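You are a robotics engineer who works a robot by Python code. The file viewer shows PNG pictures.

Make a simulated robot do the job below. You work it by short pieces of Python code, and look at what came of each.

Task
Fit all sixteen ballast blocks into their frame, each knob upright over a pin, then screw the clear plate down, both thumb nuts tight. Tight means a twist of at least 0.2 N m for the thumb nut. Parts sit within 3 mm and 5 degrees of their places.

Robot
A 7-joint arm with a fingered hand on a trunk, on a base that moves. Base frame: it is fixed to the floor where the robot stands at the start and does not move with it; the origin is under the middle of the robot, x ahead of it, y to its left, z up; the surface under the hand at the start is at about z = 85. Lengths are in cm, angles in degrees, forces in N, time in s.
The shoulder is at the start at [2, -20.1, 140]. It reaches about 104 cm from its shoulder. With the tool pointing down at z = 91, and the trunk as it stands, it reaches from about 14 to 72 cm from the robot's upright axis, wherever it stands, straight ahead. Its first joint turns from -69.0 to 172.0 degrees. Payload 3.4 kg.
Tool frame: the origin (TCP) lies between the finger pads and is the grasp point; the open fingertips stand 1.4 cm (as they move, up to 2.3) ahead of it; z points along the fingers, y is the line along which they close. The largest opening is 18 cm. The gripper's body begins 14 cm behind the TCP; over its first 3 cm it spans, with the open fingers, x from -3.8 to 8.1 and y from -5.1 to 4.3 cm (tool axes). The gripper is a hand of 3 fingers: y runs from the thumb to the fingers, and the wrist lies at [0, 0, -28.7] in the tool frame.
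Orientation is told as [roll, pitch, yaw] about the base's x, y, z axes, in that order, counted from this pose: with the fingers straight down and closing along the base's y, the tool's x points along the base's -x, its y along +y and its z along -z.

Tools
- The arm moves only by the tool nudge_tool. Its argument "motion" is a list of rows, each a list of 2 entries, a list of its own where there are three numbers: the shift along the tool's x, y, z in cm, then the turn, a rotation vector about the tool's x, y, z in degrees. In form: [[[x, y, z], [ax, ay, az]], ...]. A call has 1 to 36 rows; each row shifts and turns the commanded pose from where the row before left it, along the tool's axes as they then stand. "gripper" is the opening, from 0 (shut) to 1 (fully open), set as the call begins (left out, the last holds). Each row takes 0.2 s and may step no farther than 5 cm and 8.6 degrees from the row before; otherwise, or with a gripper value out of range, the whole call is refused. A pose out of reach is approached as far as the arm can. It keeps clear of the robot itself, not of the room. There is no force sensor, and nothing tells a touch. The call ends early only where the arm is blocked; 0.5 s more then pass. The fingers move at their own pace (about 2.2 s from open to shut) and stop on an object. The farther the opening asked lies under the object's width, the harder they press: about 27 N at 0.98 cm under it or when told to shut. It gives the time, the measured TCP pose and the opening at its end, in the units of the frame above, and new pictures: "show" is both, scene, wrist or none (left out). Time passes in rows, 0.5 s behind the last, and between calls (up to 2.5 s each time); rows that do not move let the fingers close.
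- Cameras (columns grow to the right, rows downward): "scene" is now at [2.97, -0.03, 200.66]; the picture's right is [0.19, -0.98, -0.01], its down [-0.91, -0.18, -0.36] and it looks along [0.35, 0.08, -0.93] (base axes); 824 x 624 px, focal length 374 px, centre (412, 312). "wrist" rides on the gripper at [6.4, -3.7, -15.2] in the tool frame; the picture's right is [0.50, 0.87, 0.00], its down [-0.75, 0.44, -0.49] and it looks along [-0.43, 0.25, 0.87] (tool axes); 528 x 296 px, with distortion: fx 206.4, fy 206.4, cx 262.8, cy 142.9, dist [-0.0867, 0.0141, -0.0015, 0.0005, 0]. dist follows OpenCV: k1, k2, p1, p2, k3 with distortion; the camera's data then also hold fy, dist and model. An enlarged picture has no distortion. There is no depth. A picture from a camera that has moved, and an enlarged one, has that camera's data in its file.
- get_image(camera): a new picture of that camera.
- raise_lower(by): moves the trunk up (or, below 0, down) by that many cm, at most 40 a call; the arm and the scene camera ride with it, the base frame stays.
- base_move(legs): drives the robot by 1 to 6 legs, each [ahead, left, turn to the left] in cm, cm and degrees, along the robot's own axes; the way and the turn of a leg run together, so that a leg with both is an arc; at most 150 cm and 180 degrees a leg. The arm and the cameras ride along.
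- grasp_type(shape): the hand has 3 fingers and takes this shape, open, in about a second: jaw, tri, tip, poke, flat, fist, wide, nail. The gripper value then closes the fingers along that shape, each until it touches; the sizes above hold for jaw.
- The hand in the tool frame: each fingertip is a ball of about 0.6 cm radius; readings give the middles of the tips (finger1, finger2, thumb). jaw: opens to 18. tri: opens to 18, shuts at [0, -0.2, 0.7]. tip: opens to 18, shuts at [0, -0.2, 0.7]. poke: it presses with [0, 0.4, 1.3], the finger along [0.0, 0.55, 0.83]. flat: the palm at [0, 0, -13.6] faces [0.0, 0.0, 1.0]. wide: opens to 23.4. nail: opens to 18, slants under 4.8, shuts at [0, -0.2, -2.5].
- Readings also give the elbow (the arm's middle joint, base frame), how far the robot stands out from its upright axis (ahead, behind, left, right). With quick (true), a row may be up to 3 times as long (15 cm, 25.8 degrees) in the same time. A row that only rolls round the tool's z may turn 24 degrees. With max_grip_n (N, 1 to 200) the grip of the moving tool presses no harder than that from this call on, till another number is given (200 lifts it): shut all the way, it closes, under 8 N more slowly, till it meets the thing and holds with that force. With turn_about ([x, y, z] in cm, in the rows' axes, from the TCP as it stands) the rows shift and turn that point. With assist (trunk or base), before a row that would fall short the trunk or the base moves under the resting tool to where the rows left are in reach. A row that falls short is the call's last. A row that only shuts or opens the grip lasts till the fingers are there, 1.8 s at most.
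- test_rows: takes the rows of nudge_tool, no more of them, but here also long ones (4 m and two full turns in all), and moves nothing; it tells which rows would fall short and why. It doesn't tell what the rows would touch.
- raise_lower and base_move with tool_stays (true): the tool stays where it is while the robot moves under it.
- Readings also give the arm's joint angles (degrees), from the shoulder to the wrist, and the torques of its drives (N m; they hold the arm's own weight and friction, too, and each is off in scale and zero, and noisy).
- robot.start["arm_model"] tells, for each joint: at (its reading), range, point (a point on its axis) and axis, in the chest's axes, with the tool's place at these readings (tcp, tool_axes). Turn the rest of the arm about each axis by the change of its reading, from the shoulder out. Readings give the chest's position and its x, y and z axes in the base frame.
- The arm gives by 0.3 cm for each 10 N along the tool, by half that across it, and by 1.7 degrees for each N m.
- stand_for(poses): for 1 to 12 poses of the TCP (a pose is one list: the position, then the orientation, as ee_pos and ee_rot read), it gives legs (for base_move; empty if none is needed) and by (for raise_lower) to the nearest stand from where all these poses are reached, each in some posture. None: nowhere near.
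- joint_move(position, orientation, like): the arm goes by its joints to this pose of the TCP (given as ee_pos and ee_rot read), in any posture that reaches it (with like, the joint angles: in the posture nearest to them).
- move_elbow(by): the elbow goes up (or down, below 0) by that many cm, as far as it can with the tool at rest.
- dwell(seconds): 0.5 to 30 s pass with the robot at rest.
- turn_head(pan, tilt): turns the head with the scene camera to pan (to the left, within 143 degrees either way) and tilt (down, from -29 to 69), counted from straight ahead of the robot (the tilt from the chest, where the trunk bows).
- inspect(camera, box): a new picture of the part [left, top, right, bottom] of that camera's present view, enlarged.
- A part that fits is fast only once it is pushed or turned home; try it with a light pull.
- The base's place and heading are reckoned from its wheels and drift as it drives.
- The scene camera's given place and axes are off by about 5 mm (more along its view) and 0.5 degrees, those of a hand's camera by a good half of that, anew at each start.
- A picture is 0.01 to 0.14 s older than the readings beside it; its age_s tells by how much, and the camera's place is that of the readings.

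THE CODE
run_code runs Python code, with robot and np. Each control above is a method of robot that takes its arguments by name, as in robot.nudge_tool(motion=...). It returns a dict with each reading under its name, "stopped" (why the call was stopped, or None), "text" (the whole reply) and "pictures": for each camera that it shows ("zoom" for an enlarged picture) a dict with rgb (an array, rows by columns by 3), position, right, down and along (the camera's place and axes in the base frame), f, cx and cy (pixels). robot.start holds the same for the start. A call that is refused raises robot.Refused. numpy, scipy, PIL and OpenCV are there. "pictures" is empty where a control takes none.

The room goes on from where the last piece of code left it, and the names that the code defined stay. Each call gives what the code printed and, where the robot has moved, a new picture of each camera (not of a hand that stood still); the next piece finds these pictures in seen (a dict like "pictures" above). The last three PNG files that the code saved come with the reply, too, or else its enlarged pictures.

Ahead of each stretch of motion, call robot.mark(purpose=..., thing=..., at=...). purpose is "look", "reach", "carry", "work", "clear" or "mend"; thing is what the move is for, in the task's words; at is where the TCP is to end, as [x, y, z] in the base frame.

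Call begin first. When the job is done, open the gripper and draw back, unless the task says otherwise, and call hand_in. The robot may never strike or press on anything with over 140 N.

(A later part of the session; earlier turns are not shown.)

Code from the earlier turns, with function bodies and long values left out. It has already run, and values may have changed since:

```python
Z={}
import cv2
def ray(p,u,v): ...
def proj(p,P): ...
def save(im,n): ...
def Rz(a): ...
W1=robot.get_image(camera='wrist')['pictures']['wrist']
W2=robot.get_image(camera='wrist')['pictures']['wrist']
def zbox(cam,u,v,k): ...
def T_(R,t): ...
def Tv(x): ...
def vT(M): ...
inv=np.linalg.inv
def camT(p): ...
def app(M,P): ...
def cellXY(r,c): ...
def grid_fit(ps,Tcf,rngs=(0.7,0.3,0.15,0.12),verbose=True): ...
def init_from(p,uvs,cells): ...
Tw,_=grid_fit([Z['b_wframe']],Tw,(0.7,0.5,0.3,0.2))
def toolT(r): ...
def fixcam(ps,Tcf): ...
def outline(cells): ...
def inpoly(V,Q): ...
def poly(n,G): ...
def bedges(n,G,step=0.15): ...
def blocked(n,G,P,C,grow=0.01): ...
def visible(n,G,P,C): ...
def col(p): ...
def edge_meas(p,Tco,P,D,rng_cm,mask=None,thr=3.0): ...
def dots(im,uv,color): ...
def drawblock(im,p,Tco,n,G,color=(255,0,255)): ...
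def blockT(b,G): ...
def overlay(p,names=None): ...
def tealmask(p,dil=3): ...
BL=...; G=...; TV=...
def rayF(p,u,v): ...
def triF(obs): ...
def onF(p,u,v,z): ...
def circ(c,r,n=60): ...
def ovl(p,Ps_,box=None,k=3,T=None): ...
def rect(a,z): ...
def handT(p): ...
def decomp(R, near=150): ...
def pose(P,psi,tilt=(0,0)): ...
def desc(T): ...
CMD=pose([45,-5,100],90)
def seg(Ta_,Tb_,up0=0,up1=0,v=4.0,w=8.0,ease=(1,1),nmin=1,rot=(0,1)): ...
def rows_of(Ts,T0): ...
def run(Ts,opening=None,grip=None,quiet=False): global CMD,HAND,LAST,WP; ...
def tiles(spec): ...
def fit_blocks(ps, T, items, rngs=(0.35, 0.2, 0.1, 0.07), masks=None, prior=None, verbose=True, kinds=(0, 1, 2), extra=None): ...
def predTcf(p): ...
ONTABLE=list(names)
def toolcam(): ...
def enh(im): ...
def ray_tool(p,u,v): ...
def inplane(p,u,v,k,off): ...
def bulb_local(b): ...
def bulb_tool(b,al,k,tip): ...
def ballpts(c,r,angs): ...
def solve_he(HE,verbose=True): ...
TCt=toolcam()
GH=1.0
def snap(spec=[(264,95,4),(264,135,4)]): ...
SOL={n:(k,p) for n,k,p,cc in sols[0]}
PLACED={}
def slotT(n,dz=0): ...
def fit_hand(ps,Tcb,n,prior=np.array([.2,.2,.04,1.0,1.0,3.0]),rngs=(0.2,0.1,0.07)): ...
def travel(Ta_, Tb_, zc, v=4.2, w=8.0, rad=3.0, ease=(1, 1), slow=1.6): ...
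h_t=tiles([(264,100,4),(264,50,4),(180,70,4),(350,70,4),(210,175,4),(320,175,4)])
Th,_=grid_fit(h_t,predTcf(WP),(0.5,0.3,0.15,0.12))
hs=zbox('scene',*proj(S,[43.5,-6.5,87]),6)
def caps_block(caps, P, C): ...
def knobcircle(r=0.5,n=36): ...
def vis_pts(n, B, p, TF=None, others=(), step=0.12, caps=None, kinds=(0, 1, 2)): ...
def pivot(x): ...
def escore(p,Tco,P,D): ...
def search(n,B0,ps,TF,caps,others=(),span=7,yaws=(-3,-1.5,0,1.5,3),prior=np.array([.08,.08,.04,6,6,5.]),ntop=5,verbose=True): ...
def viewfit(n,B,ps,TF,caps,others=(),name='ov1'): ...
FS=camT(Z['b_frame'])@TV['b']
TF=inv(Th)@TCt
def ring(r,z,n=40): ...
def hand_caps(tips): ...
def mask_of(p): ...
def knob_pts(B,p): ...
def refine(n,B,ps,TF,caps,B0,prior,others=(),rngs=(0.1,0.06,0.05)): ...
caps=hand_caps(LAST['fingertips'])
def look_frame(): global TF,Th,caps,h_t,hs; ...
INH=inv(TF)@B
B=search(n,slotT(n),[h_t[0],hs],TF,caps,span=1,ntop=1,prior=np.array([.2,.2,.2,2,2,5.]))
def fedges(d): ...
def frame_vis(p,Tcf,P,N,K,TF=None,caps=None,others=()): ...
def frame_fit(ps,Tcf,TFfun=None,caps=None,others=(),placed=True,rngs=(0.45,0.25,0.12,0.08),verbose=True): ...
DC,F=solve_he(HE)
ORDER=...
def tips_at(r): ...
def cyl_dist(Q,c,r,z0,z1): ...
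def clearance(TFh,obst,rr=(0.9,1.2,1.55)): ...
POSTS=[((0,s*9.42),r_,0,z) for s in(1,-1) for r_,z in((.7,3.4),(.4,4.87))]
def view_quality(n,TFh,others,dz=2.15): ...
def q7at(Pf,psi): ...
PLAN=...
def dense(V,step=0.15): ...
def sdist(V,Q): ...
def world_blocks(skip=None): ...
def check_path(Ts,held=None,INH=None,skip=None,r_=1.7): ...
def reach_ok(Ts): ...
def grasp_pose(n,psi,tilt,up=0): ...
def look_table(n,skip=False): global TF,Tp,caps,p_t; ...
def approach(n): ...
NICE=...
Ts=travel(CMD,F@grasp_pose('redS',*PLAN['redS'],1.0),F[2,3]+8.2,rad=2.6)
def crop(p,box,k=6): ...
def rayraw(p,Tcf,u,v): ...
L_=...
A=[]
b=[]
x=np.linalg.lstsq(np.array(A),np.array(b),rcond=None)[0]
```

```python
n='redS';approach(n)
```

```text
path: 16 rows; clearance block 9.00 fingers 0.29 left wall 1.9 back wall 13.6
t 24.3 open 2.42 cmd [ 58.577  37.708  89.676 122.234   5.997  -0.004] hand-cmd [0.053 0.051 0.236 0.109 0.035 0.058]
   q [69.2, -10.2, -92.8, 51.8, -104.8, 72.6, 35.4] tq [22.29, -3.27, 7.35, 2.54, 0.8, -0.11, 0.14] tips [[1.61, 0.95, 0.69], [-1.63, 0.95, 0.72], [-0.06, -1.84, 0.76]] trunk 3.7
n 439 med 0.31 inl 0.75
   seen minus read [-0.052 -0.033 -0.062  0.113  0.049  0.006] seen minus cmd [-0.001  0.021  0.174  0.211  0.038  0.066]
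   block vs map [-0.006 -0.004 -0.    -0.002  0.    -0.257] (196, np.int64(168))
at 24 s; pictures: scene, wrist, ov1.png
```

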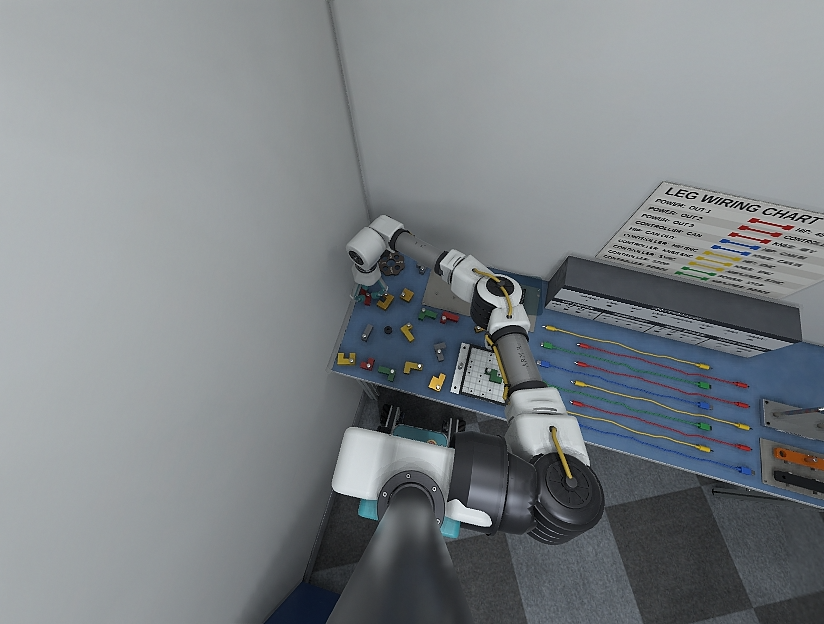

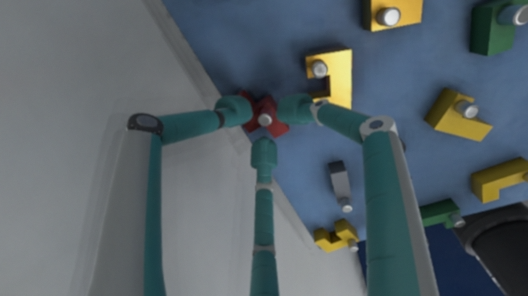

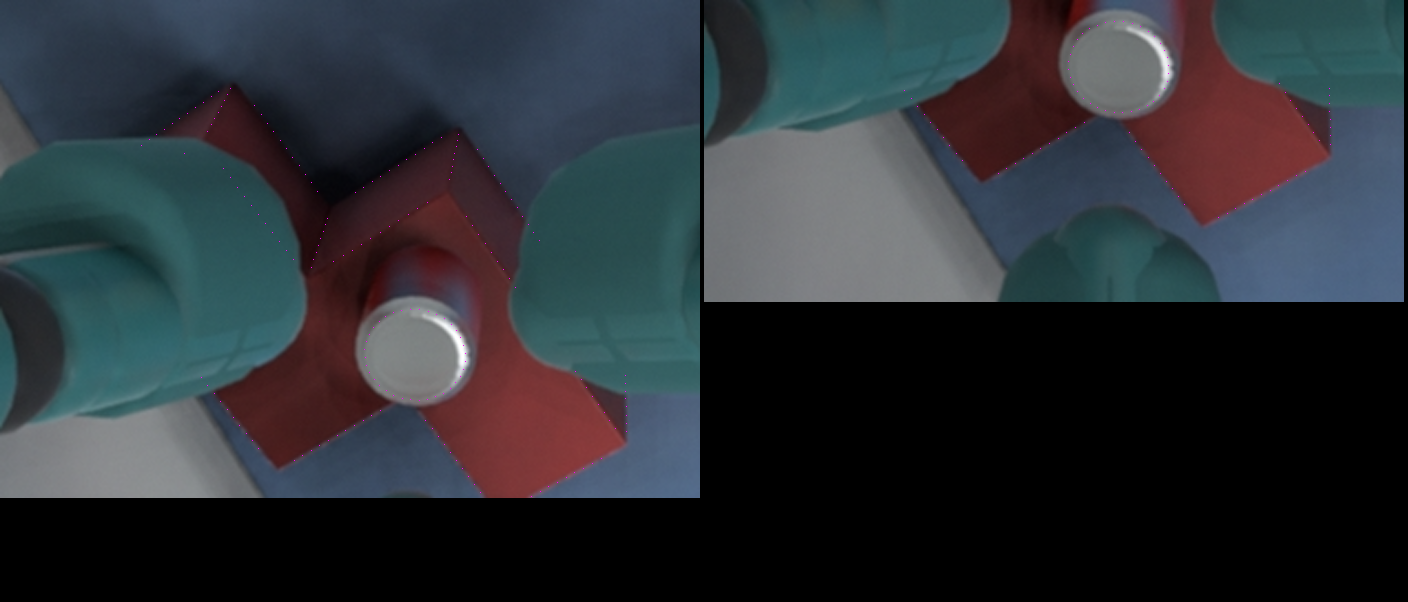

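```python
print(app(INH,[0,0,GH]))
GPT=np.array([0,0.15,0.71])
def grasp_pose(n,psi,tilt,up=0):
    T=pose([0,0,0],psi,tilt);T[:3,3]=np.array([*BL[n][:2],G['zt']+GH+up])-T[:3,:3]@GPT;return T
def grip(n):
    global INH,B
    d=inv(TF)@grasp_pose(n,*PLAN[n],-0.05)
    run(seg(CMD,CMD@d,v=1.0,nmin=2,ease=(0,0)),quiet=True)
    run([CMD],opening=0,grip=200)
    look_table(n,skip=True)
    B0=blockT(BL[n],G);B=refine(n,B0,p_t[:2],TF,caps,B0,np.array([.2,.2,.03,1,1,4.]),rngs=(0.2,0.1,0.06))[0]
    INH=inv(TF)@B;print('   moved by grip',vT(inv(B0)@B),'grip point in tool',app(INH,[0,0,GH]));viewfit(n,B,p_t[:2],TF,caps)
grip(n)
```

```text
[0.002 0.179 0.676]
t 26.8 open 0.84 cmd [ 58.701  37.761  88.46  122.023   5.958  -0.07 ] hand-cmd [ 0.105 -0.006 -0.053  0.407  0.059  0.195]
   q [68.0, -10.9, -93.2, 49.6, -105.1, 71.5, 34.2] tq [22.28, -4.81, 7.81, 2.43, 0.93, -0.17, 0.09] tips [[0.77, 0.45, 0.58], [-1.1, 0.56, 0.67], [-0.06, -0.59, 0.55]] trunk 3.7
n 255 med 0.35 inl 0.62
   seen minus read [-0.061 -0.02   0.013 -0.025 -0.     0.037] seen minus cmd [ 0.041 -0.023 -0.039  0.37   0.014  0.233]
   moved by grip [-0.122 -0.023 -0.    -0.12  -1.063  2.051] grip point in tool [-0.125  0.283  0.45 ]
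at 27 s; pictures: scene, wrist, ov1.png
```

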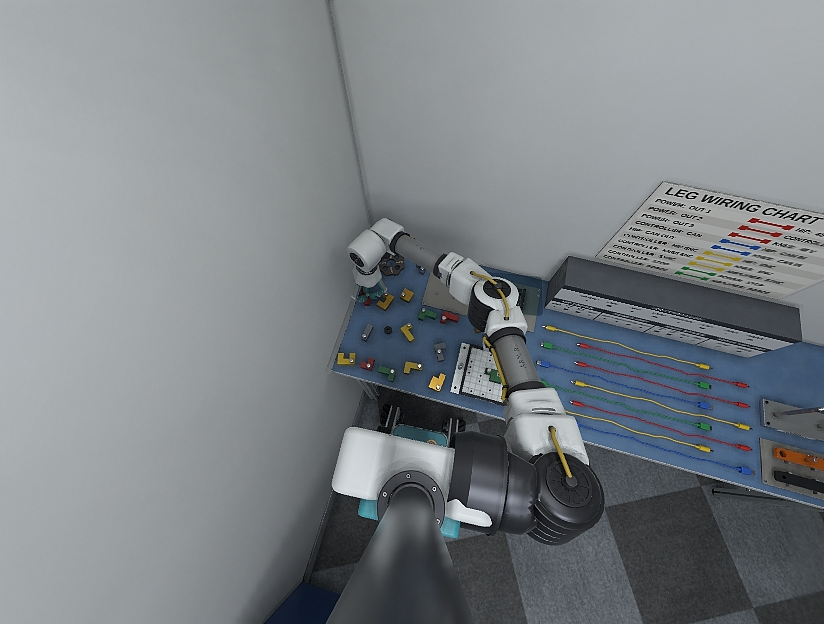

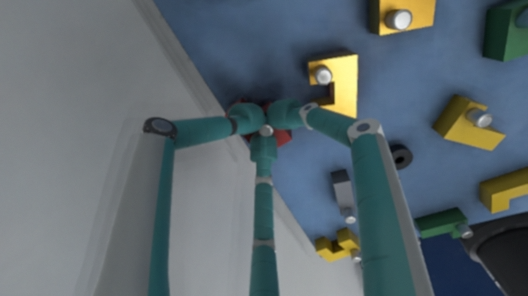

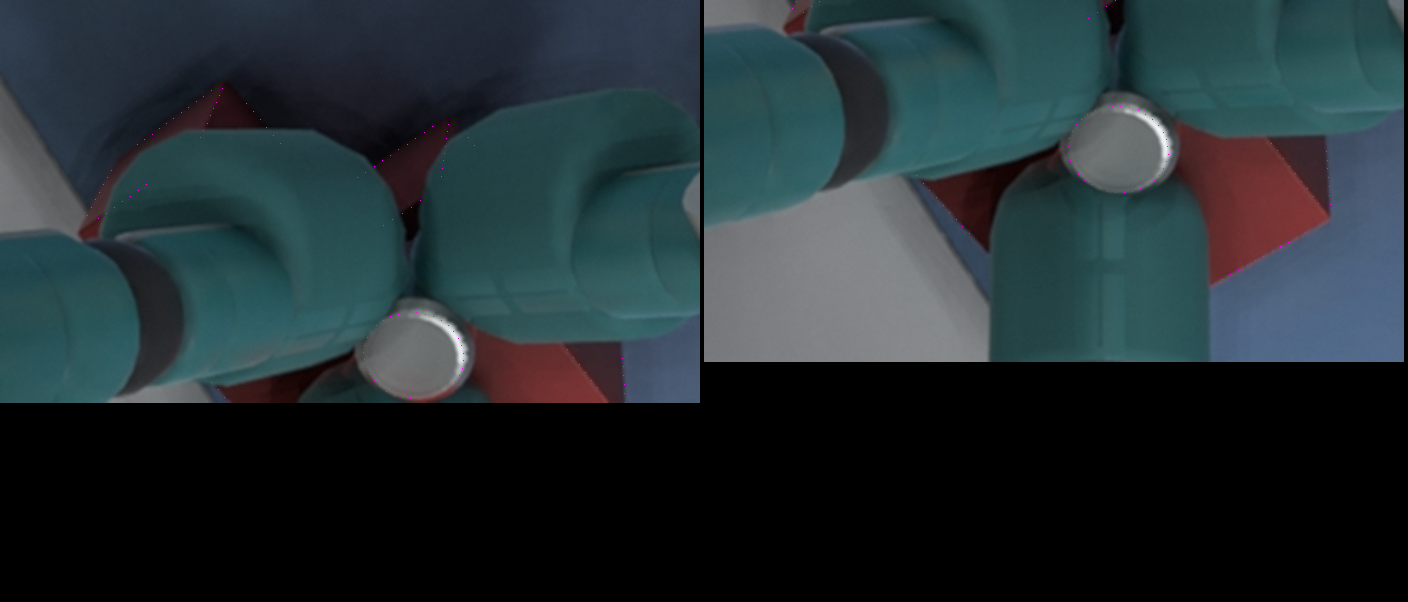

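```python
def gap_to(n,B,oth):
    V=app(B,np.c_[poly(n,G),np.zeros(len(poly(n,G)))])[:,:2];Q=dense(V,0.12);o={}
    for m,Bm in oth:
        if np.linalg.norm(Bm[:2,3]-B[:2,3])>10: continue
        W=app(Bm,np.c_[poly(m,G),np.zeros(len(poly(m,G)))])[:,:2];o[m]=min(sdist(W,Q).min(),sdist(V,W).min())
    return o,7.24-np.abs(V).max()
def offT(n,x,dz=0): return T_(np.eye(3),[x[0],x[1],0])@slotT(n,dz)@T_(Rz(x[2]),[0,0,0])
def plan_slot(n,verbose=True):
    oth=[(m,Bm) for m,Bm in PLACED.items() if m!=n];g0_,w0=gap_to(n,slotT(n),oth);oth=[(m,Bm) for m,Bm in oth if g0_.get(m,9)<0.8]
    fut=[(m,slotT(m)) for m in ORDER if m not in PLACED and m!=n];gf=gap_to(n,slotT(n),fut)[0];fut=[(m,Bm) for m,Bm in fut if gf.get(m,9)<0.3]
    best=None
    for yaw in (0,-.5,.5,-1,1):
        for dx in np.arange(-.1,.101,.025):
            for dy in np.arange(-.1,.101,.025):
                g,w=gap_to(n,offT(n,(dx,dy,yaw)),oth);gf=gap_to(n,offT(n,(dx,dy,yaw)),fut)[0]
                c=min([min(v,0.07) for v in g.values()]+[min(w,0.12)-0.04])+0.6*min([min(v,.13) for v in gf.values()]+[.13])-0.25*np.hypot(dx,dy)-0.012*abs(yaw)
                if best is None or c>best[0]: best=(c,(dx,dy,yaw))
    seat=np.array(best[1]);best=None
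    for yaw in (seat[2],seat[2]-.5,seat[2]+.5):
        for dx in np.arange(-.25,.251,.025):
            for dy in np.arange(-.25,.251,.025):
                g,w=gap_to(n,offT(n,(dx,dy,yaw)),oth);v=np.array(list(g.values())+[0.3]);c=min(v.min(),0.24)+0.15*np.minimum(v,0.24).sum()-0.03*np.hypot(dx-seat[0],dy-seat[1])-0.01*abs(yaw-seat[2])
                if best is None or c>best[0]: best=(c,(dx,dy,yaw))
    entry=np.array(best[1]);f=lambda x:({k:round(float(v),2) for k,v in gap_to(n,offT(n,x),oth)[0].items()},round(float(gap_to(n,offT(n,x),oth)[1]),2))
    if verbose: print('   seat',seat,f(seat),'entry',entry,f(entry))
    return seat,entry,w0<0.5
def look_frame():
    global TF,caps,h_t,hs,Th
    T0=predTcf(WP);Cc=lambda P:proj(WP,app(F,P))
    h_t=tiles([(264,92,4),(264,152,4),(264,30,4),(165,60,4),(363,60,4),(205,165,4),(323,165,4),(205,235,4),(323,235,4)])
    caps=hand_caps(LAST['fingertips']);oth=[(m,Bm) for m,Bm in PLACED.items() if m!=n]+[(n,inv(T0)@TCt@INH if HELD else B)]
    Th=frame_fit(h_t,T0,lambda T:inv(T)@TCt,caps,oth);fixcam(h_t,Th);TF=inv(Th)@TCt
    S=robot.get_image(camera='scene')['pictures']['scene'];hs=zbox('scene',*proj(S,[43.1,-6.9,87]),6)
    hs['Tcf']=frame_fit([hs],inv(camT(hs))@FS,lambda T:TF,caps,oth,rngs=(0.3,0.15,0.1),verbose=False)
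    print('   seen minus read',desc(TF)-desc(inv(T0)@TCt),'seen minus cmd',desc(TF)-desc(inv(F)@CMD),'scene',vT(inv(FS)@camT(hs)@hs['Tcf']))
def errs(n,B,x,dz):
    e=inv(offT(n,x,dz))@B;Rk=Rz(90*SOL[n][0]);bot=app(B,[0,0,-G['H']])-app(offT(n,x,dz),[0,0,-G['H']]);rv=Rk@vT(e)[3:]
    Bb=T_(Rz(90*SOL[n][0]+x[2]+rv[2]),app(B,[0,0,-G['H']]));g,w=gap_to(n,Bb,[(m,Bm) for m,Bm in PLACED.items() if m!=n])
    V=poly(n,G);zs=app(B,np.c_[V,V[:,0]*0-G['H']])[:,2]
    print('   foot err',bot,'rot',rv,'bottom z',round(zs.min(),2),round(zs.max(),2),'gaps',{k:round(float(v),2) for k,v in g.items() if v<0.6},'wall',round(float(w),2))
    return bot,rv,min(list(g.values())+[9]),w,zs
def see_block(n,x,dz,span=2,ntop=3,yaws=(-1.5,0,1.5),prior=np.array([.06,.06,.03,3,3,3.])):
    global B,INH,ERR
    look_frame();oth=[(m,Bm) for m,Bm in PLACED.items() if m!=n];ps=h_t[:2]+[hs]
    B=search(n,TF@INH,ps,TF,caps,oth,span=span,ntop=ntop,yaws=yaws,prior=prior);INH=inv(TF)@B;ERR=errs(n,B,x,dz);viewfit(n,B,ps,TF,caps,oth)
def carry(n,dz=3.9,zc=10.2):
    global SEAT,ENTRY,BORDER,HELD
    SEAT,ENTRY,BORDER=plan_slot(n);HELD=True
    tgt=F@offT(n,ENTRY,dz)@inv(INH);Ts=travel(CMD,tgt,F[2,3]+zc)
    c,w=check_path(Ts,n,INH);print('   to',desc(tgt))
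    assert c>0.25 and w>0.8 and reach_ok(Ts)
    if n in ONTABLE: ONTABLE.remove(n)
    robot.mark(purpose="carry",thing=NICE[n]+" ballast block",at=[float(x) for x in (F@slotT(n)@inv(INH))[:3,3]])
    run(Ts);see_block(n,ENTRY,dz,span=6,ntop=5,yaws=(-4,-2,0,2,4),prior=np.array([.12,.12,.04,6,6,5.]))
carry(n)
```

```text
seat [-0.  -0.   0.5] ({'greenZ': 0.15}, 1.86) entry [ 0.1 -0.   0.5] ({'greenZ': 0.25}, 1.76)
   path: 18 rows; clearance block 1.00 fingers 2.59 left wall 2.0 back wall 13.5
   to [46.479 -9.298 93.126 23.587  0.336 -6.088]
t 31.7 open 0.0 cmd [46.479 -9.298 93.126 23.587  0.336 -6.088] hand-cmd [ 0.281  0.086  0.036 -0.045  0.176  0.314]
   q [64.7, 63.0, -91.2, 126.5, -119.5, 75.9, 138.0] tq [12.61, 4.3, 7.67, 3.24, 0.77, 0.03, 0.12] tips [[0.58, 0.03, 0.73], [-0.62, 0.16, 0.78], [-0.02, 0.09, 0.35]] trunk 3.7
   frame fit: grid 327 edges 297 med 0.09
   seen minus read [ 0.066 -0.116  0.018  0.002  0.038 -0.094] seen minus cmd [ 0.35  -0.03   0.054 -0.055  0.224  0.265] scene [ 0.005  0.005 -0.017  0.024 -0.055  0.011]
   1.3 (np.float64(4.0), np.float64(-4.0), 4) -> [-0.069 -0.03  -0.002  4.492 -6.319  4.011] 61 32
   1.3 (np.float64(5.0), np.float64(-3.0), 4) -> [ 0.108 -0.068 -0.01   6.326  0.368  3.561] 76 42
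   1.1 (np.float64(3.0), np.float64(-4.0), 4) -> [ 0.002 -0.063  0.001  5.436 -4.121  3.787] 53 28
   0.2 (np.float64(4.0), np.float64(-3.0), 4) -> [-0.1   -0.005  0.009  5.02  -5.805  4.505] 57 31
   -0.2 (np.float64(6.0), np.float64(-3.0), 4) -> [-0.069 -0.018  0.011  6.258 -4.011  4.82 ] 65 32
   sd [0.021 0.019 0.036 0.466 0.629 0.327]
   foot err [ 0.593 -0.093  0.061] rot [ 0.605 -6.07   3.506] bottom z 3.86 4.25 gaps {} wall 1.02
at 32 s; pictures: scene, wrist
```

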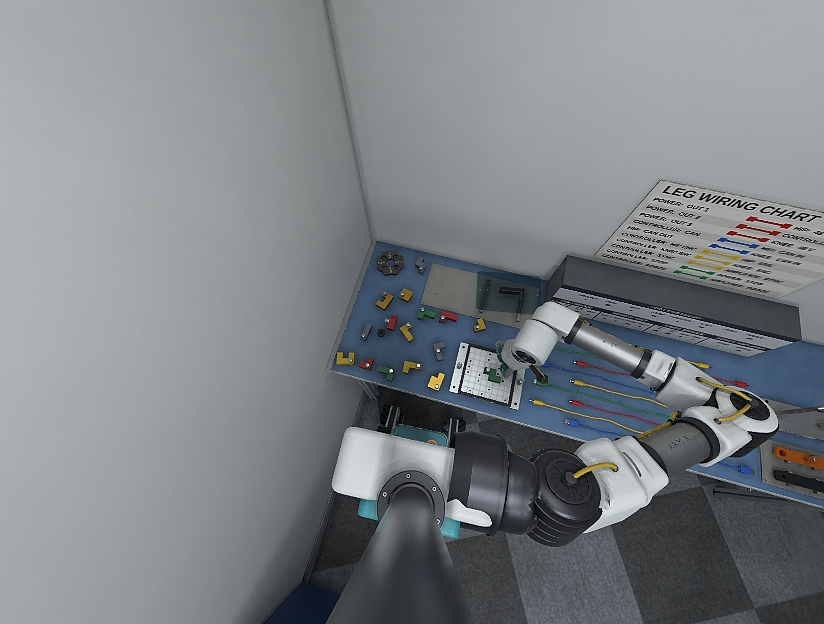

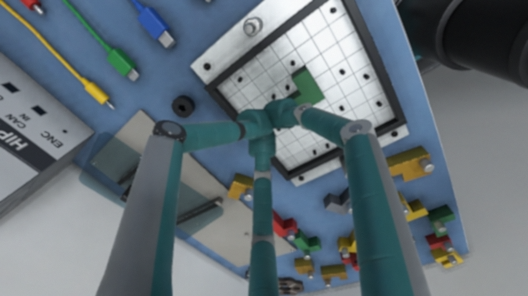

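```python
HELD=False
S=robot.get_image(camera='scene')['pictures']['scene']
def szoom(Pf,k=6):
    S=robot.get_image(camera='scene')['pictures']['scene'];p=zbox('scene',*proj(S,app(FS,Pf)),k);p['Tcf']=inv(camT(p))@FS;return p
m1=szoom([6,32,0],6);m1['Tcf']=hs['Tcf'];save(overlay(m1),'ov1')
m2=szoom([8,33,0],14);save(m2['rgb'],'ov2')
m3=zbox('wrist',310,250,3.2);save(cv2.resize(m3['rgb'],None,fx=2,fy=2,interpolation=cv2.INTER_CUBIC),'ov3')
print(LAST['text'])
```

```text
time_s: 31.7
ee_pos: [46.73, -9.46, 93.19]
ee_rot: [-1.9, -5.6, 23.6]
opening: 0.0
shape: jaw
fingertips: [[0.58, 0.03, 0.73], [-0.62, 0.16, 0.78], [-0.02, 0.09, 0.35]]
joint angles: [64.7, 63.0, -91.2, 126.5, -119.5, 75.9, 138.0]
joint torques: [12.61, 4.3, 7.67, 3.24, 0.77, 0.03, 0.12]
elbow: [35.72, -42.81, 131.38]
joints allow a turn about the tool's z of: [40.0, -330.0]
trunk travel left (down, up): [-50.6, 3.7]
robot x, y, heading: [11.17, 8.7, 4.2]
stands out: [42.0, 28.5, 27.1, 60.5]
chest position: [11.52, 8.04, 139.88]
chest axes: [[0.9974, 0.0725, -0.0029], [-0.0725, 0.9974, 0.0048], [0.0033, -0.0046, 1.0]]
head pan, tilt: [11.2, 68.8]
at 32 s; pictures: ov1.png, ov2.png, ov3.png
```

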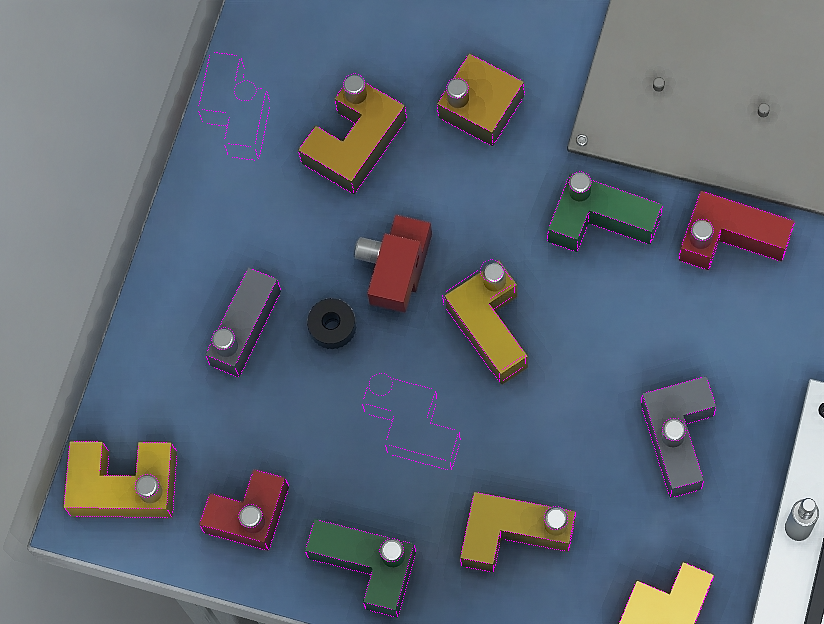

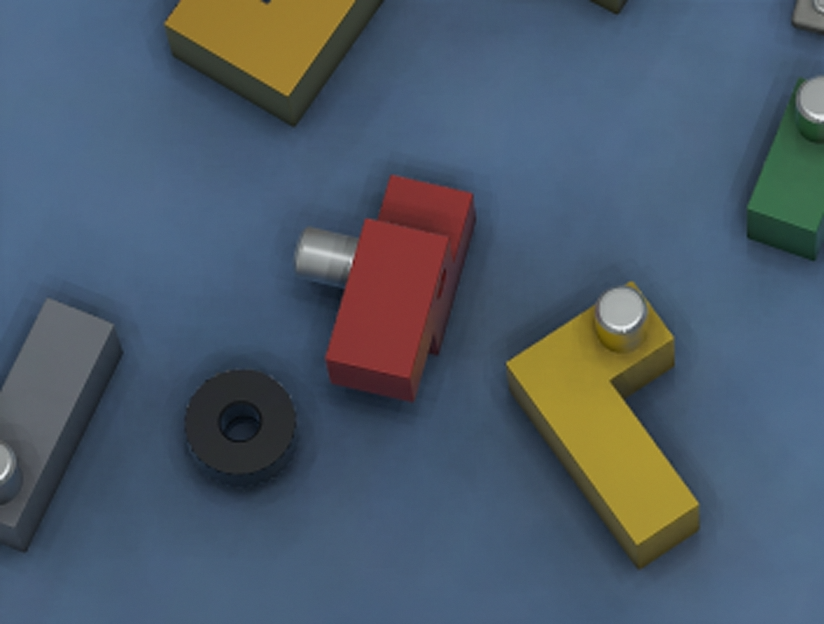

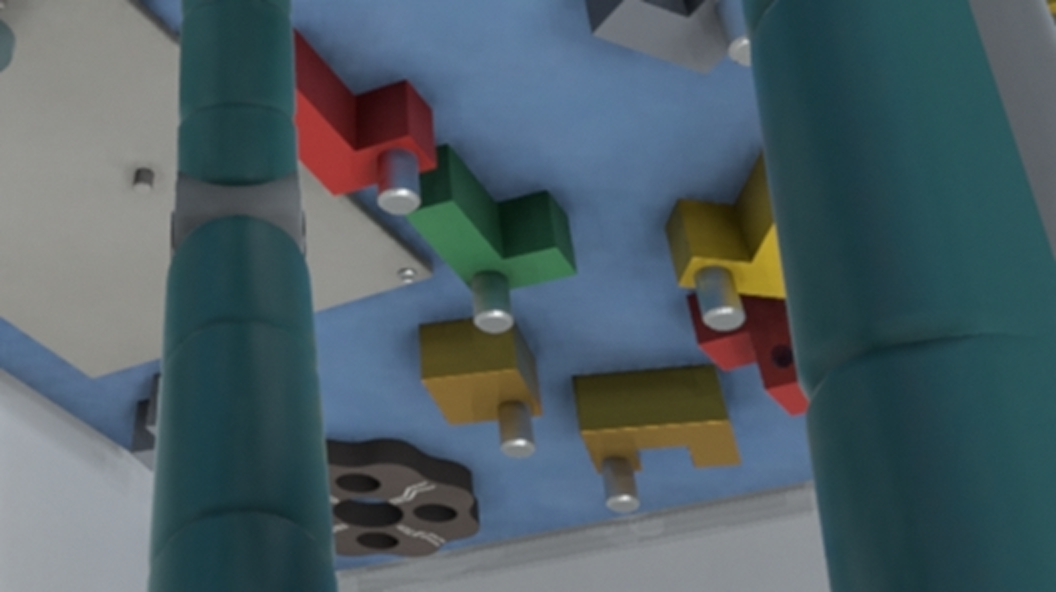

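```python
ONTABLE=[m for m in ONTABLE if m!='redS']
# pose of the fallen block: knob to +Y, lower row on the bench
kt=onF(m1,360,248,-0.81+2.65);print(kt)
m2['Tcf']=hs['Tcf']
def fallen(x): return T_(Rz(x[2])@np.array([[1,0,0],[0,0,1],[0,-1,0.]]),[x[0],x[1],-0.81+2.65])
best=None
for yaw in (-8,-4,0,4):
    B0=fallen([kt[0],kt[1]-1.4,yaw]);Bq=refine('redS',B0,[m1,m2],None,None,B0,np.array([.3,.1,.3,2,5,2.]),rngs=(.3,.2,.1,.06))
    if best is None or Bq[2]>best[2]: best=Bq
RS=best[0];print(RS,best[1:]);viewfit('redS',RS,[m2],None,None)
GPT=np.array([0,-0.10,0.71]);GRIP=13
PLAN['yelL1']=(140,(0,0))
ORDER=['greenZ','yelL1','redS','greyS','goldV','yelP','greyL','yelU','greyI','redL','goldU','greenL1','redV','yelL2','greenL2','goldO']
def approach(n,opening=None,zc=8.2):
    psi,tilt=PLAN[n];Ts=travel(CMD,F@grasp_pose(n,psi,tilt,1.0),F[2,3]+zc,rad=2.6)
    c,w=check_path(Ts,skip=n,r_=1.6)
    assert c>0.1 and w>0.8 and reach_ok(Ts)
    robot.mark(purpose="reach",thing=NICE[n]+" ballast block",at=[float(x) for x in (F@grasp_pose(n,psi,tilt))[:3,3]])
    run(Ts,opening=opening);look_table(n)
    Bq=refine(n,blockT(BL[n],G),p_t[:2],TF,caps,blockT(BL[n],G),np.array([.2,.2,.002,.02,.02,3.]))
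    e=vT(inv(blockT(BL[n],G))@Bq[0]);print('   block vs map',e,Bq[1:3]);viewfit(n,Bq[0],p_t[:2],TF,caps,name='ov2')
    BL[n]=np.array([*Bq[0][:2,3],BL[n][2]+e[5]])
n='yelL1';approach(n,2.4)
```

```text
[ 8.148 35.391  1.84 ]
[[ 1.    -0.004 -0.031  8.156]
 [ 0.031 -0.01   0.999 34.198]
 [-0.004 -1.    -0.01   1.902]
 [ 0.     0.     0.     1.   ]] (380, np.int64(352), array([0.032, 0.093, 0.015, 0.125, 0.102, 0.194]))
   path: 18 rows; clearance block 9.00 fingers 3.76 left wall 15.5 back wall 19.4
t 35.9 open 2.39 cmd [ 52.093  21.864  89.678 140.232  -0.003  -0.029] hand-cmd [ 0.113  0.118  0.069 -0.033 -0.111  0.026]
   q [72.1, 10.3, -99.3, 86.0, -107.5, 77.0, 33.2] tq [20.65, -0.78, 8.93, 2.35, 0.62, -0.11, 0.1] tips [[1.6, 0.92, 0.71], [-1.59, 0.96, 0.69], [0.08, -1.8, 0.72]] trunk 3.7
n 667 med 0.32 inl 0.75
   seen minus read [-0.034 -0.026  0.018  0.014 -0.053  0.017] seen minus cmd [ 0.076  0.094  0.087 -0.031 -0.208  0.031]
   block vs map [ 0.025 -0.063  0.    -0.002 -0.002 -0.288] (212, np.int64(158))
at 36 s; pictures: scene, wrist, ov1.png, ov2.png
```

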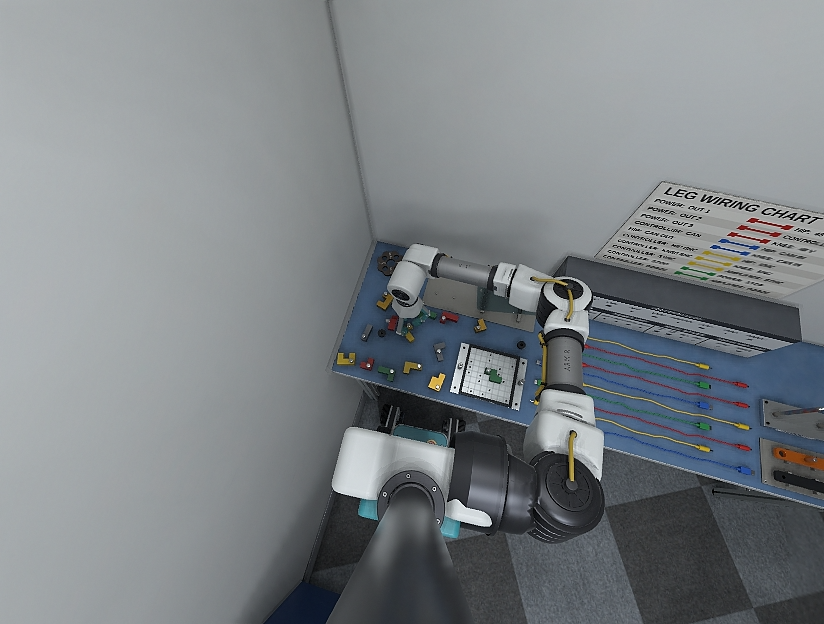

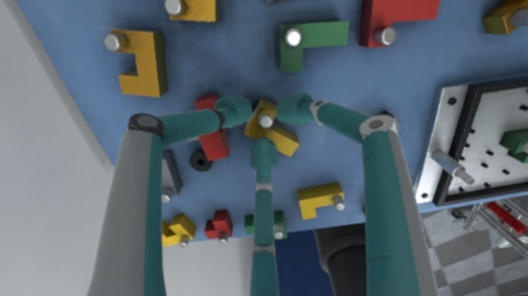

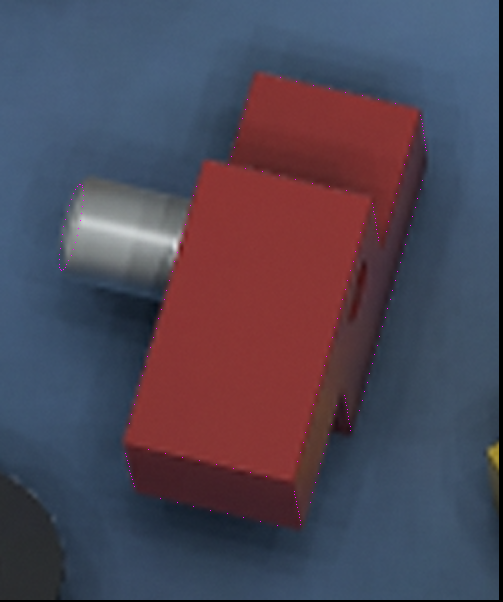

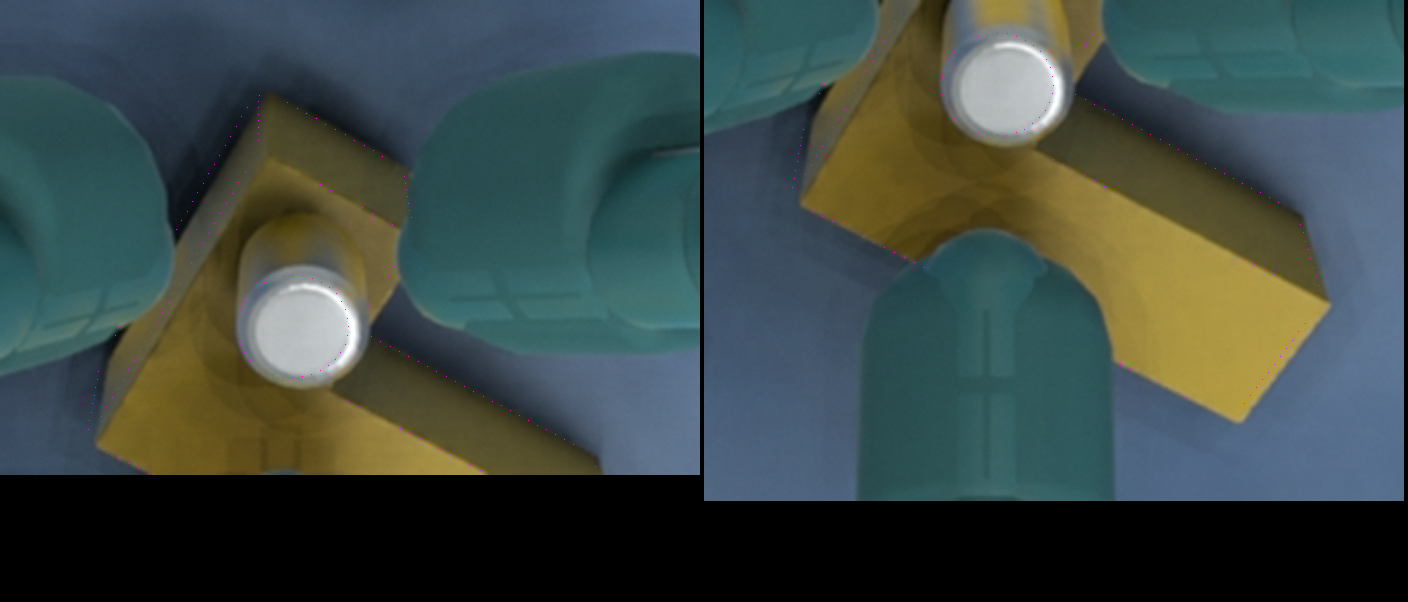

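```python
def refit_table(n):
    B0=blockT(BL[n],G);out=[]
    for dx,dy in [(0,0),(.1,0),(-.1,0),(0,.1),(0,-.1)]:
        out.append(refine(n,B0@Tv([dx,dy,0,0,0,0]),p_t[:2],TF,caps,B0,np.array([.3,.3,.002,.02,.02,3.]),rngs=(.15,.08,.05)))
    Bq=max(out,key=lambda o:o[2]);e=vT(inv(B0)@Bq[0]);print('   block vs map',e,Bq[1:3]);viewfit(n,Bq[0],p_t[:2],TF,caps,name='ov2')
    BL[n]=np.array([*Bq[0][:2,3],BL[n][2]+e[5]])
refit_table(n)
def grip(n):
    global INH,B
    want=grasp_pose(n,*PLAN[n],0);e=desc(TF)-desc(inv(F)@CMD);want[2,3]+=0.5*e[2]
    d=inv(TF)@want
    run(seg(CMD,CMD@d,v=1.0,nmin=2,ease=(0,0)),quiet=True)
    run([CMD],opening=0,grip=GRIP)
    look_table(n,skip=True)
    B0=blockT(BL[n],G);B=search(n,B0,p_t[:2],TF,caps,span=0,yaws=(-4,-2,0,2,4),prior=np.array([.2,.2,.03,1,1,4.]),ntop=3,verbose=False)
    INH=inv(TF)@B;print('   moved by grip',vT(inv(B0)@B),'grip point in tool',app(INH,[0,0,GH]));viewfit(n,B,p_t[:2],TF,caps)
grip(n)
```

```text
block vs map [ 0.001 -0.104  0.     0.004 -0.003 -0.077] (292, np.int64(237))
t 38.2 open 0.92 cmd [ 51.932  21.629  88.633 140.264   0.205  -0.058] hand-cmd [ 0.079  0.099 -0.147 -0.14  -0.293  0.044]
   q [71.2, 10.4, -99.8, 85.6, -108.3, 76.1, 33.1] tq [20.39, -1.77, 8.74, 2.69, 0.98, 0.03, 0.07] tips [[0.71, 0.53, 0.62], [-0.95, 0.58, 0.64], [0.03, -0.82, 0.6]] trunk 3.7
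n 408 med 0.22 inl 0.8
   seen minus read [ 0.024 -0.034  0.124  0.039  0.01   0.015] seen minus cmd [ 0.1    0.067 -0.023 -0.112 -0.327  0.048]
   sd [0.013 0.01  0.023 0.196 0.195 0.139]
   moved by grip [-0.032 -0.135 -0.005 -1.204 -0.658 -0.28 ] grip point in tool [-0.077  0.012  0.647]
at 38 s; pictures: scene, wrist, ov2.png, ov1.png
```

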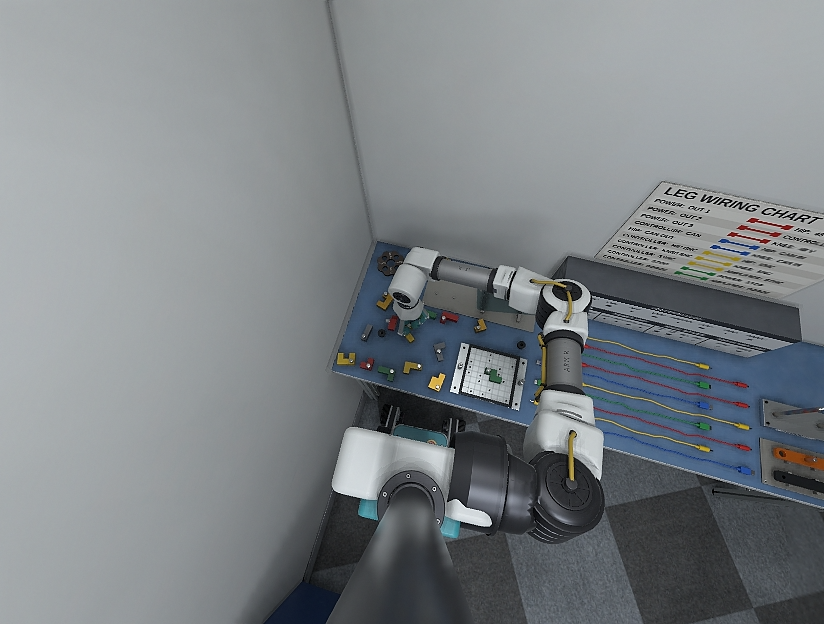

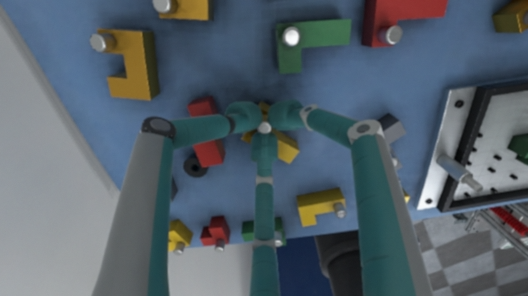

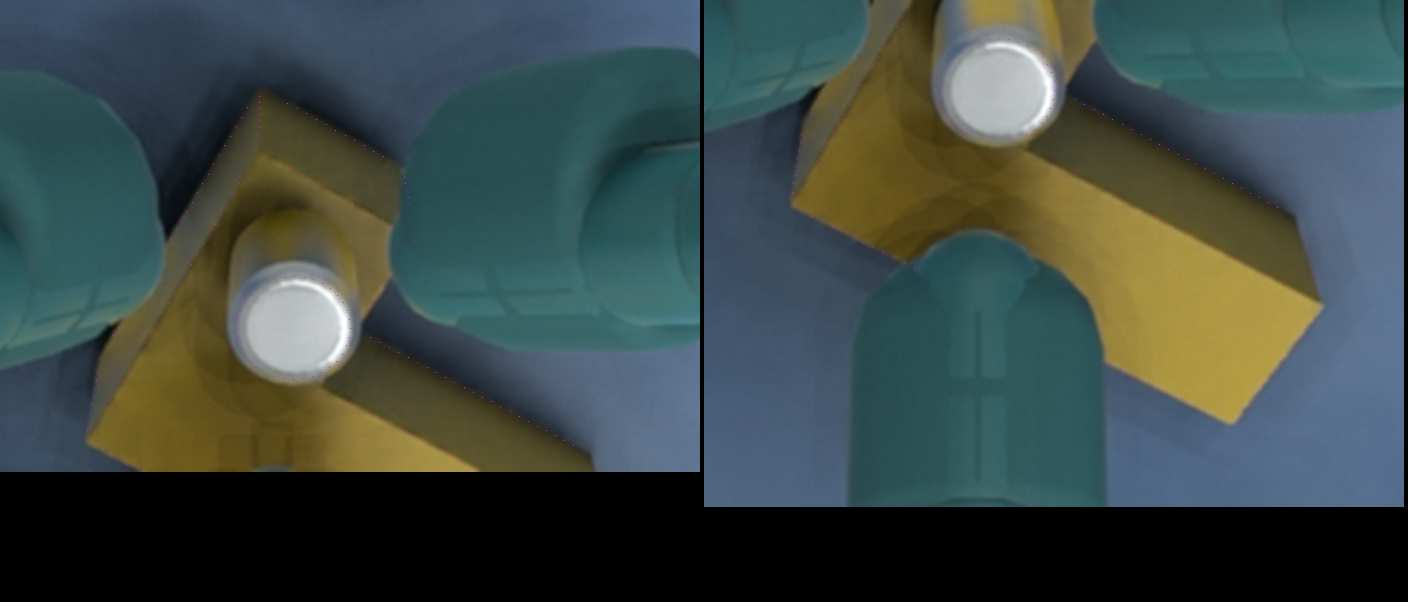

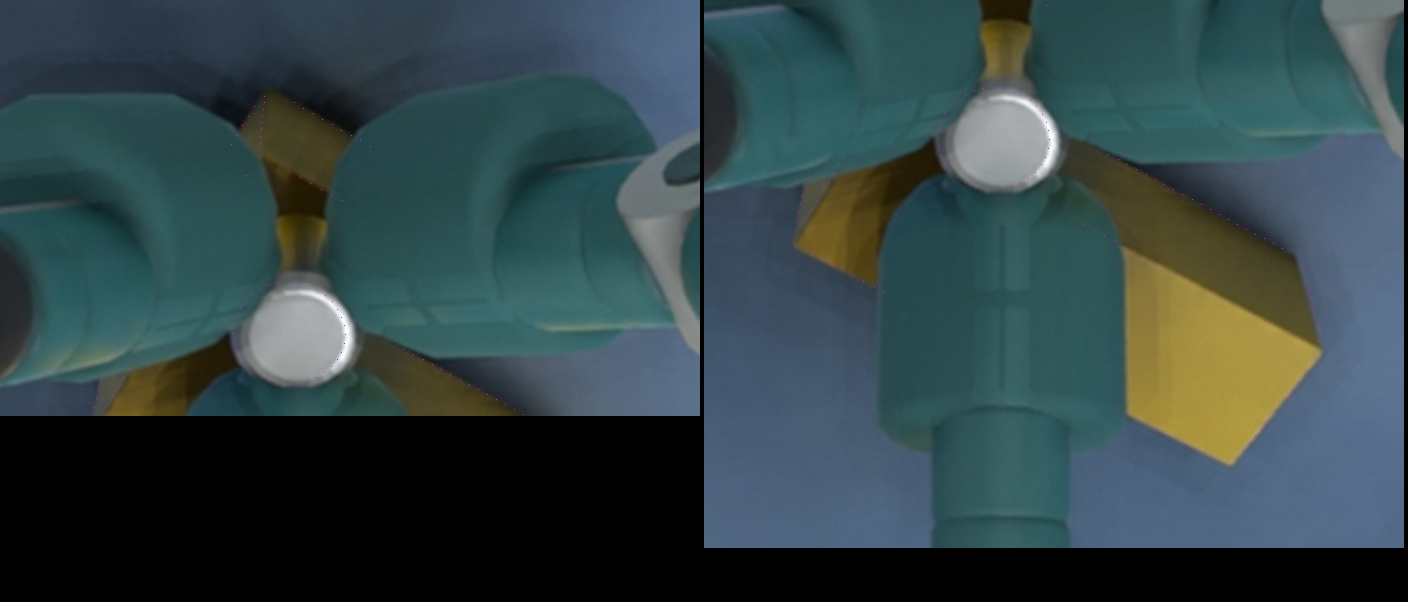

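```python
robot.mark(purpose="carry",thing=NICE[n]+" ballast block",at=[float(x) for x in (F@slotT(n)@inv(INH))[:3,3]])
run(seg(CMD,T_(np.eye(3),[0,0,1.5])@CMD,v=1.0,nmin=3,ease=(1,0)))
look_table(n,skip=True)
B=search(n,TF@INH,p_t[:2],TF,caps,span=6,yaws=(-3,0,3),prior=np.array([.15,.15,.04,6,6,5.]),ntop=4)
INH=inv(TF)@B;print('grip point in tool',app(INH,[0,0,GH]),'tilt',np.degrees(B[:2,2]));viewfit(n,B,p_t[:2],TF,caps)
```

```text
t 39.4 open 0.85 cmd [ 51.932  21.629  90.133 140.264   0.205  -0.058] hand-cmd [ 0.133 -0.124 -0.033 -0.089 -0.282 -0.087]
   q [72.9, 10.9, -99.9, 87.2, -106.9, 76.7, 33.8] tq [21.97, -1.64, 9.52, 2.1, 1.02, 0.02, 0.03] tips [[0.79, 0.49, 0.68], [-0.95, 0.58, 0.64], [0.03, -0.82, 0.6]] trunk 3.7
n 489 med 0.25 inl 0.83
   seen minus read [-0.032  0.055  0.064  0.003 -0.     0.044] seen minus cmd [ 0.097 -0.068  0.03  -0.098 -0.326 -0.055]
   25.3 (np.float64(3.0), np.float64(-4.0), 0) -> [ 0.005 -0.    -0.026  2.577 -2.845  1.401] 147 105
   25.2 (np.float64(4.0), np.float64(-1.0), 3) -> [ 0.005 -0.001 -0.025  2.601 -2.833  1.389] 147 104
   23.9 (np.float64(3.0), np.float64(-1.0), 3) -> [ 0.006 -0.002 -0.024  2.632 -2.815  1.386] 150 109
   23.7 (np.float64(2.0), np.float64(-4.0), 0) -> [ 0.005 -0.001 -0.025  2.597 -2.841  1.393] 148 108
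   sd [0.016 0.013 0.028 0.233 0.227 0.142]
grip point in tool [-0.071  0.014  0.67 ] tilt [-3.676  1.1  ]
at 39 s; pictures: scene, wrist, ov1.png
```

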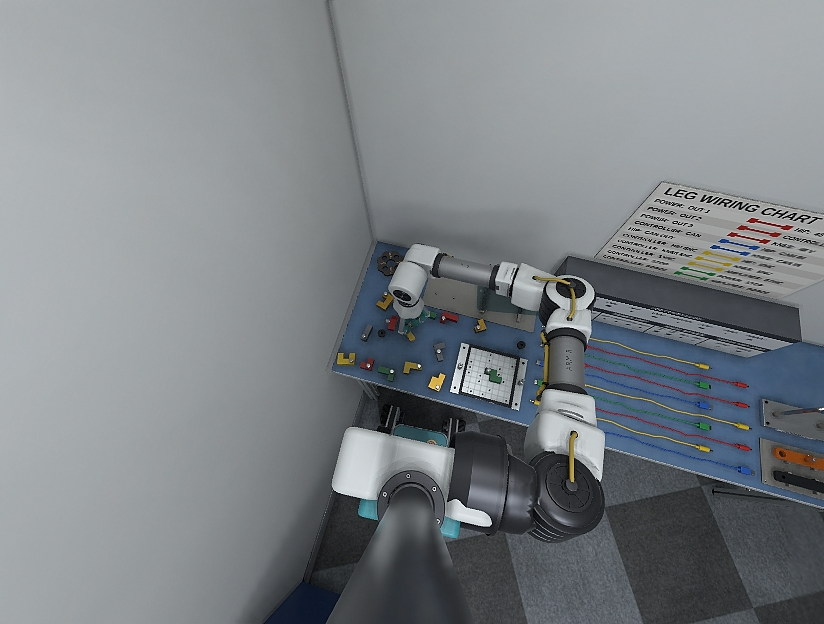

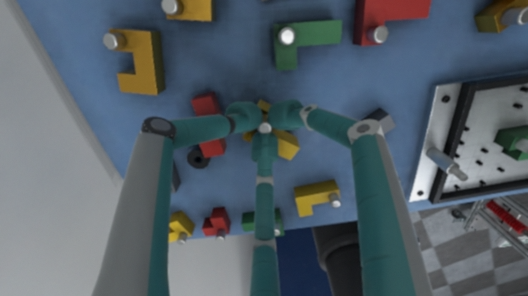

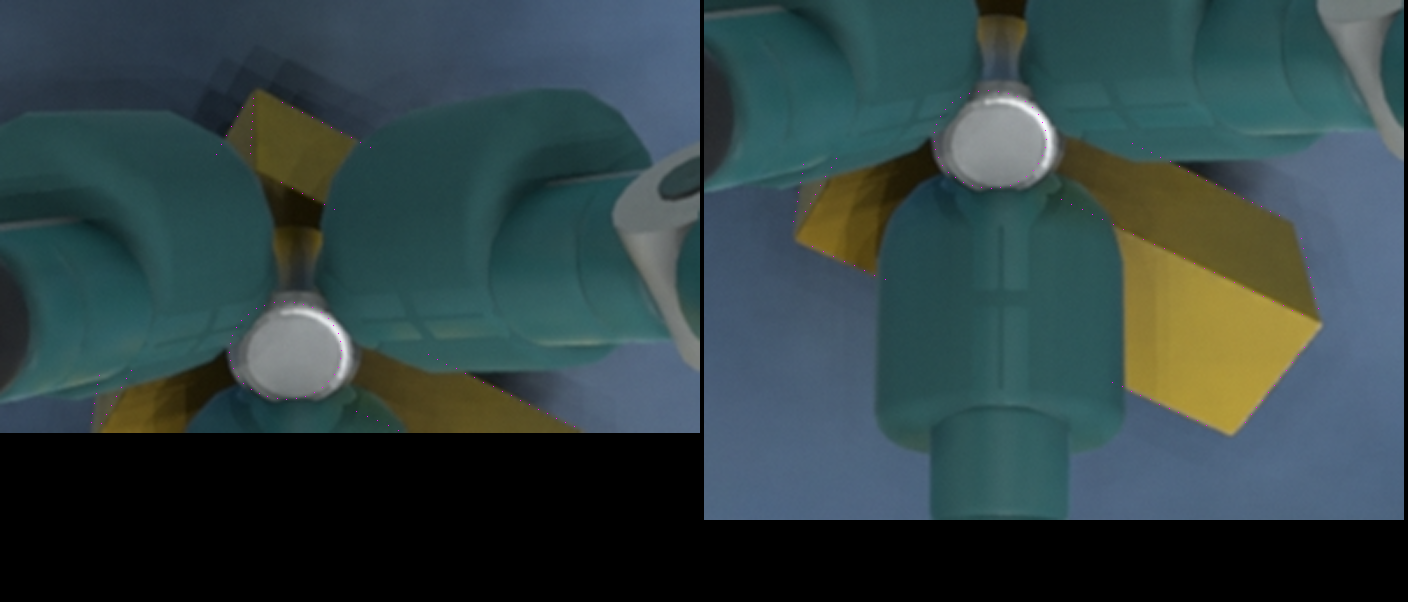

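```python
carry(n,dz=1.8)
```

```text
seat [-0.025  0.025  0.   ] ({}, 0.11) entry [-0.025  0.025  0.   ] ({}, 0.11)
   path: 23 rows; clearance block 3.03 fingers 3.59 left wall 15.9 back wall 19.5
   to [ 48.107 -12.585  91.246  -1.089   1.494  -3.44 ]
t 44.5 open 0.0 cmd [ 48.107 -12.585  91.246  -1.089   1.494  -3.44 ] hand-cmd [ 0.184 -0.112  0.086  0.038  0.027 -0.063]
   q [62.3, 66.9, -90.1, 120.5, -115.7, 70.9, 153.0] tq [12.13, 5.14, 7.34, 2.94, 0.66, -0.15, 0.05] tips [[0.4, 0.31, 0.72], [-0.5, 0.21, 0.76], [0.02, -0.39, 0.57]] trunk 3.7
   frame fit: grid 260 edges 93 med 0.09
   seen minus read [ 0.021  0.133  0.023  0.023  0.155 -0.109] seen minus cmd [ 0.209  0.021  0.108  0.05   0.207 -0.135] scene [-0.005  0.007 -0.022  0.021 -0.072  0.014]
   12.3 (np.float64(-6.0), np.float64(-2.0), 0) -> [-0.2   -0.078  0.003 -4.771 -4.46   1.478] 136 83
   11.4 (np.float64(-6.0), np.float64(-3.0), 0) -> [-0.129 -0.02   0.028 -5.436 -3.775  1.167] 132 71
   11.1 (np.float64(-6.0), np.float64(-1.0), 4) -> [ 0.206 -0.118 -0.03  -3.852  4.095  2.472] 114 65
   10.6 (np.float64(-4.0), np.float64(-2.0), 0) -> [-0.216 -0.037  0.    -3.629 -4.959  0.963] 125 84
   9.7 (np.float64(-2.0), np.float64(-3.0), -2) -> [-0.118  0.003  0.011 -2.928 -5.102 -0.926] 123 66
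   sd [0.029 0.033 0.033 0.624 0.499 0.328]
   foot err [0.176 0.256 0.127] rot [3.83  4.822 1.031] bottom z 1.65 2.15 gaps {} wall -0.08
at 45 s; pictures: scene, wrist
```

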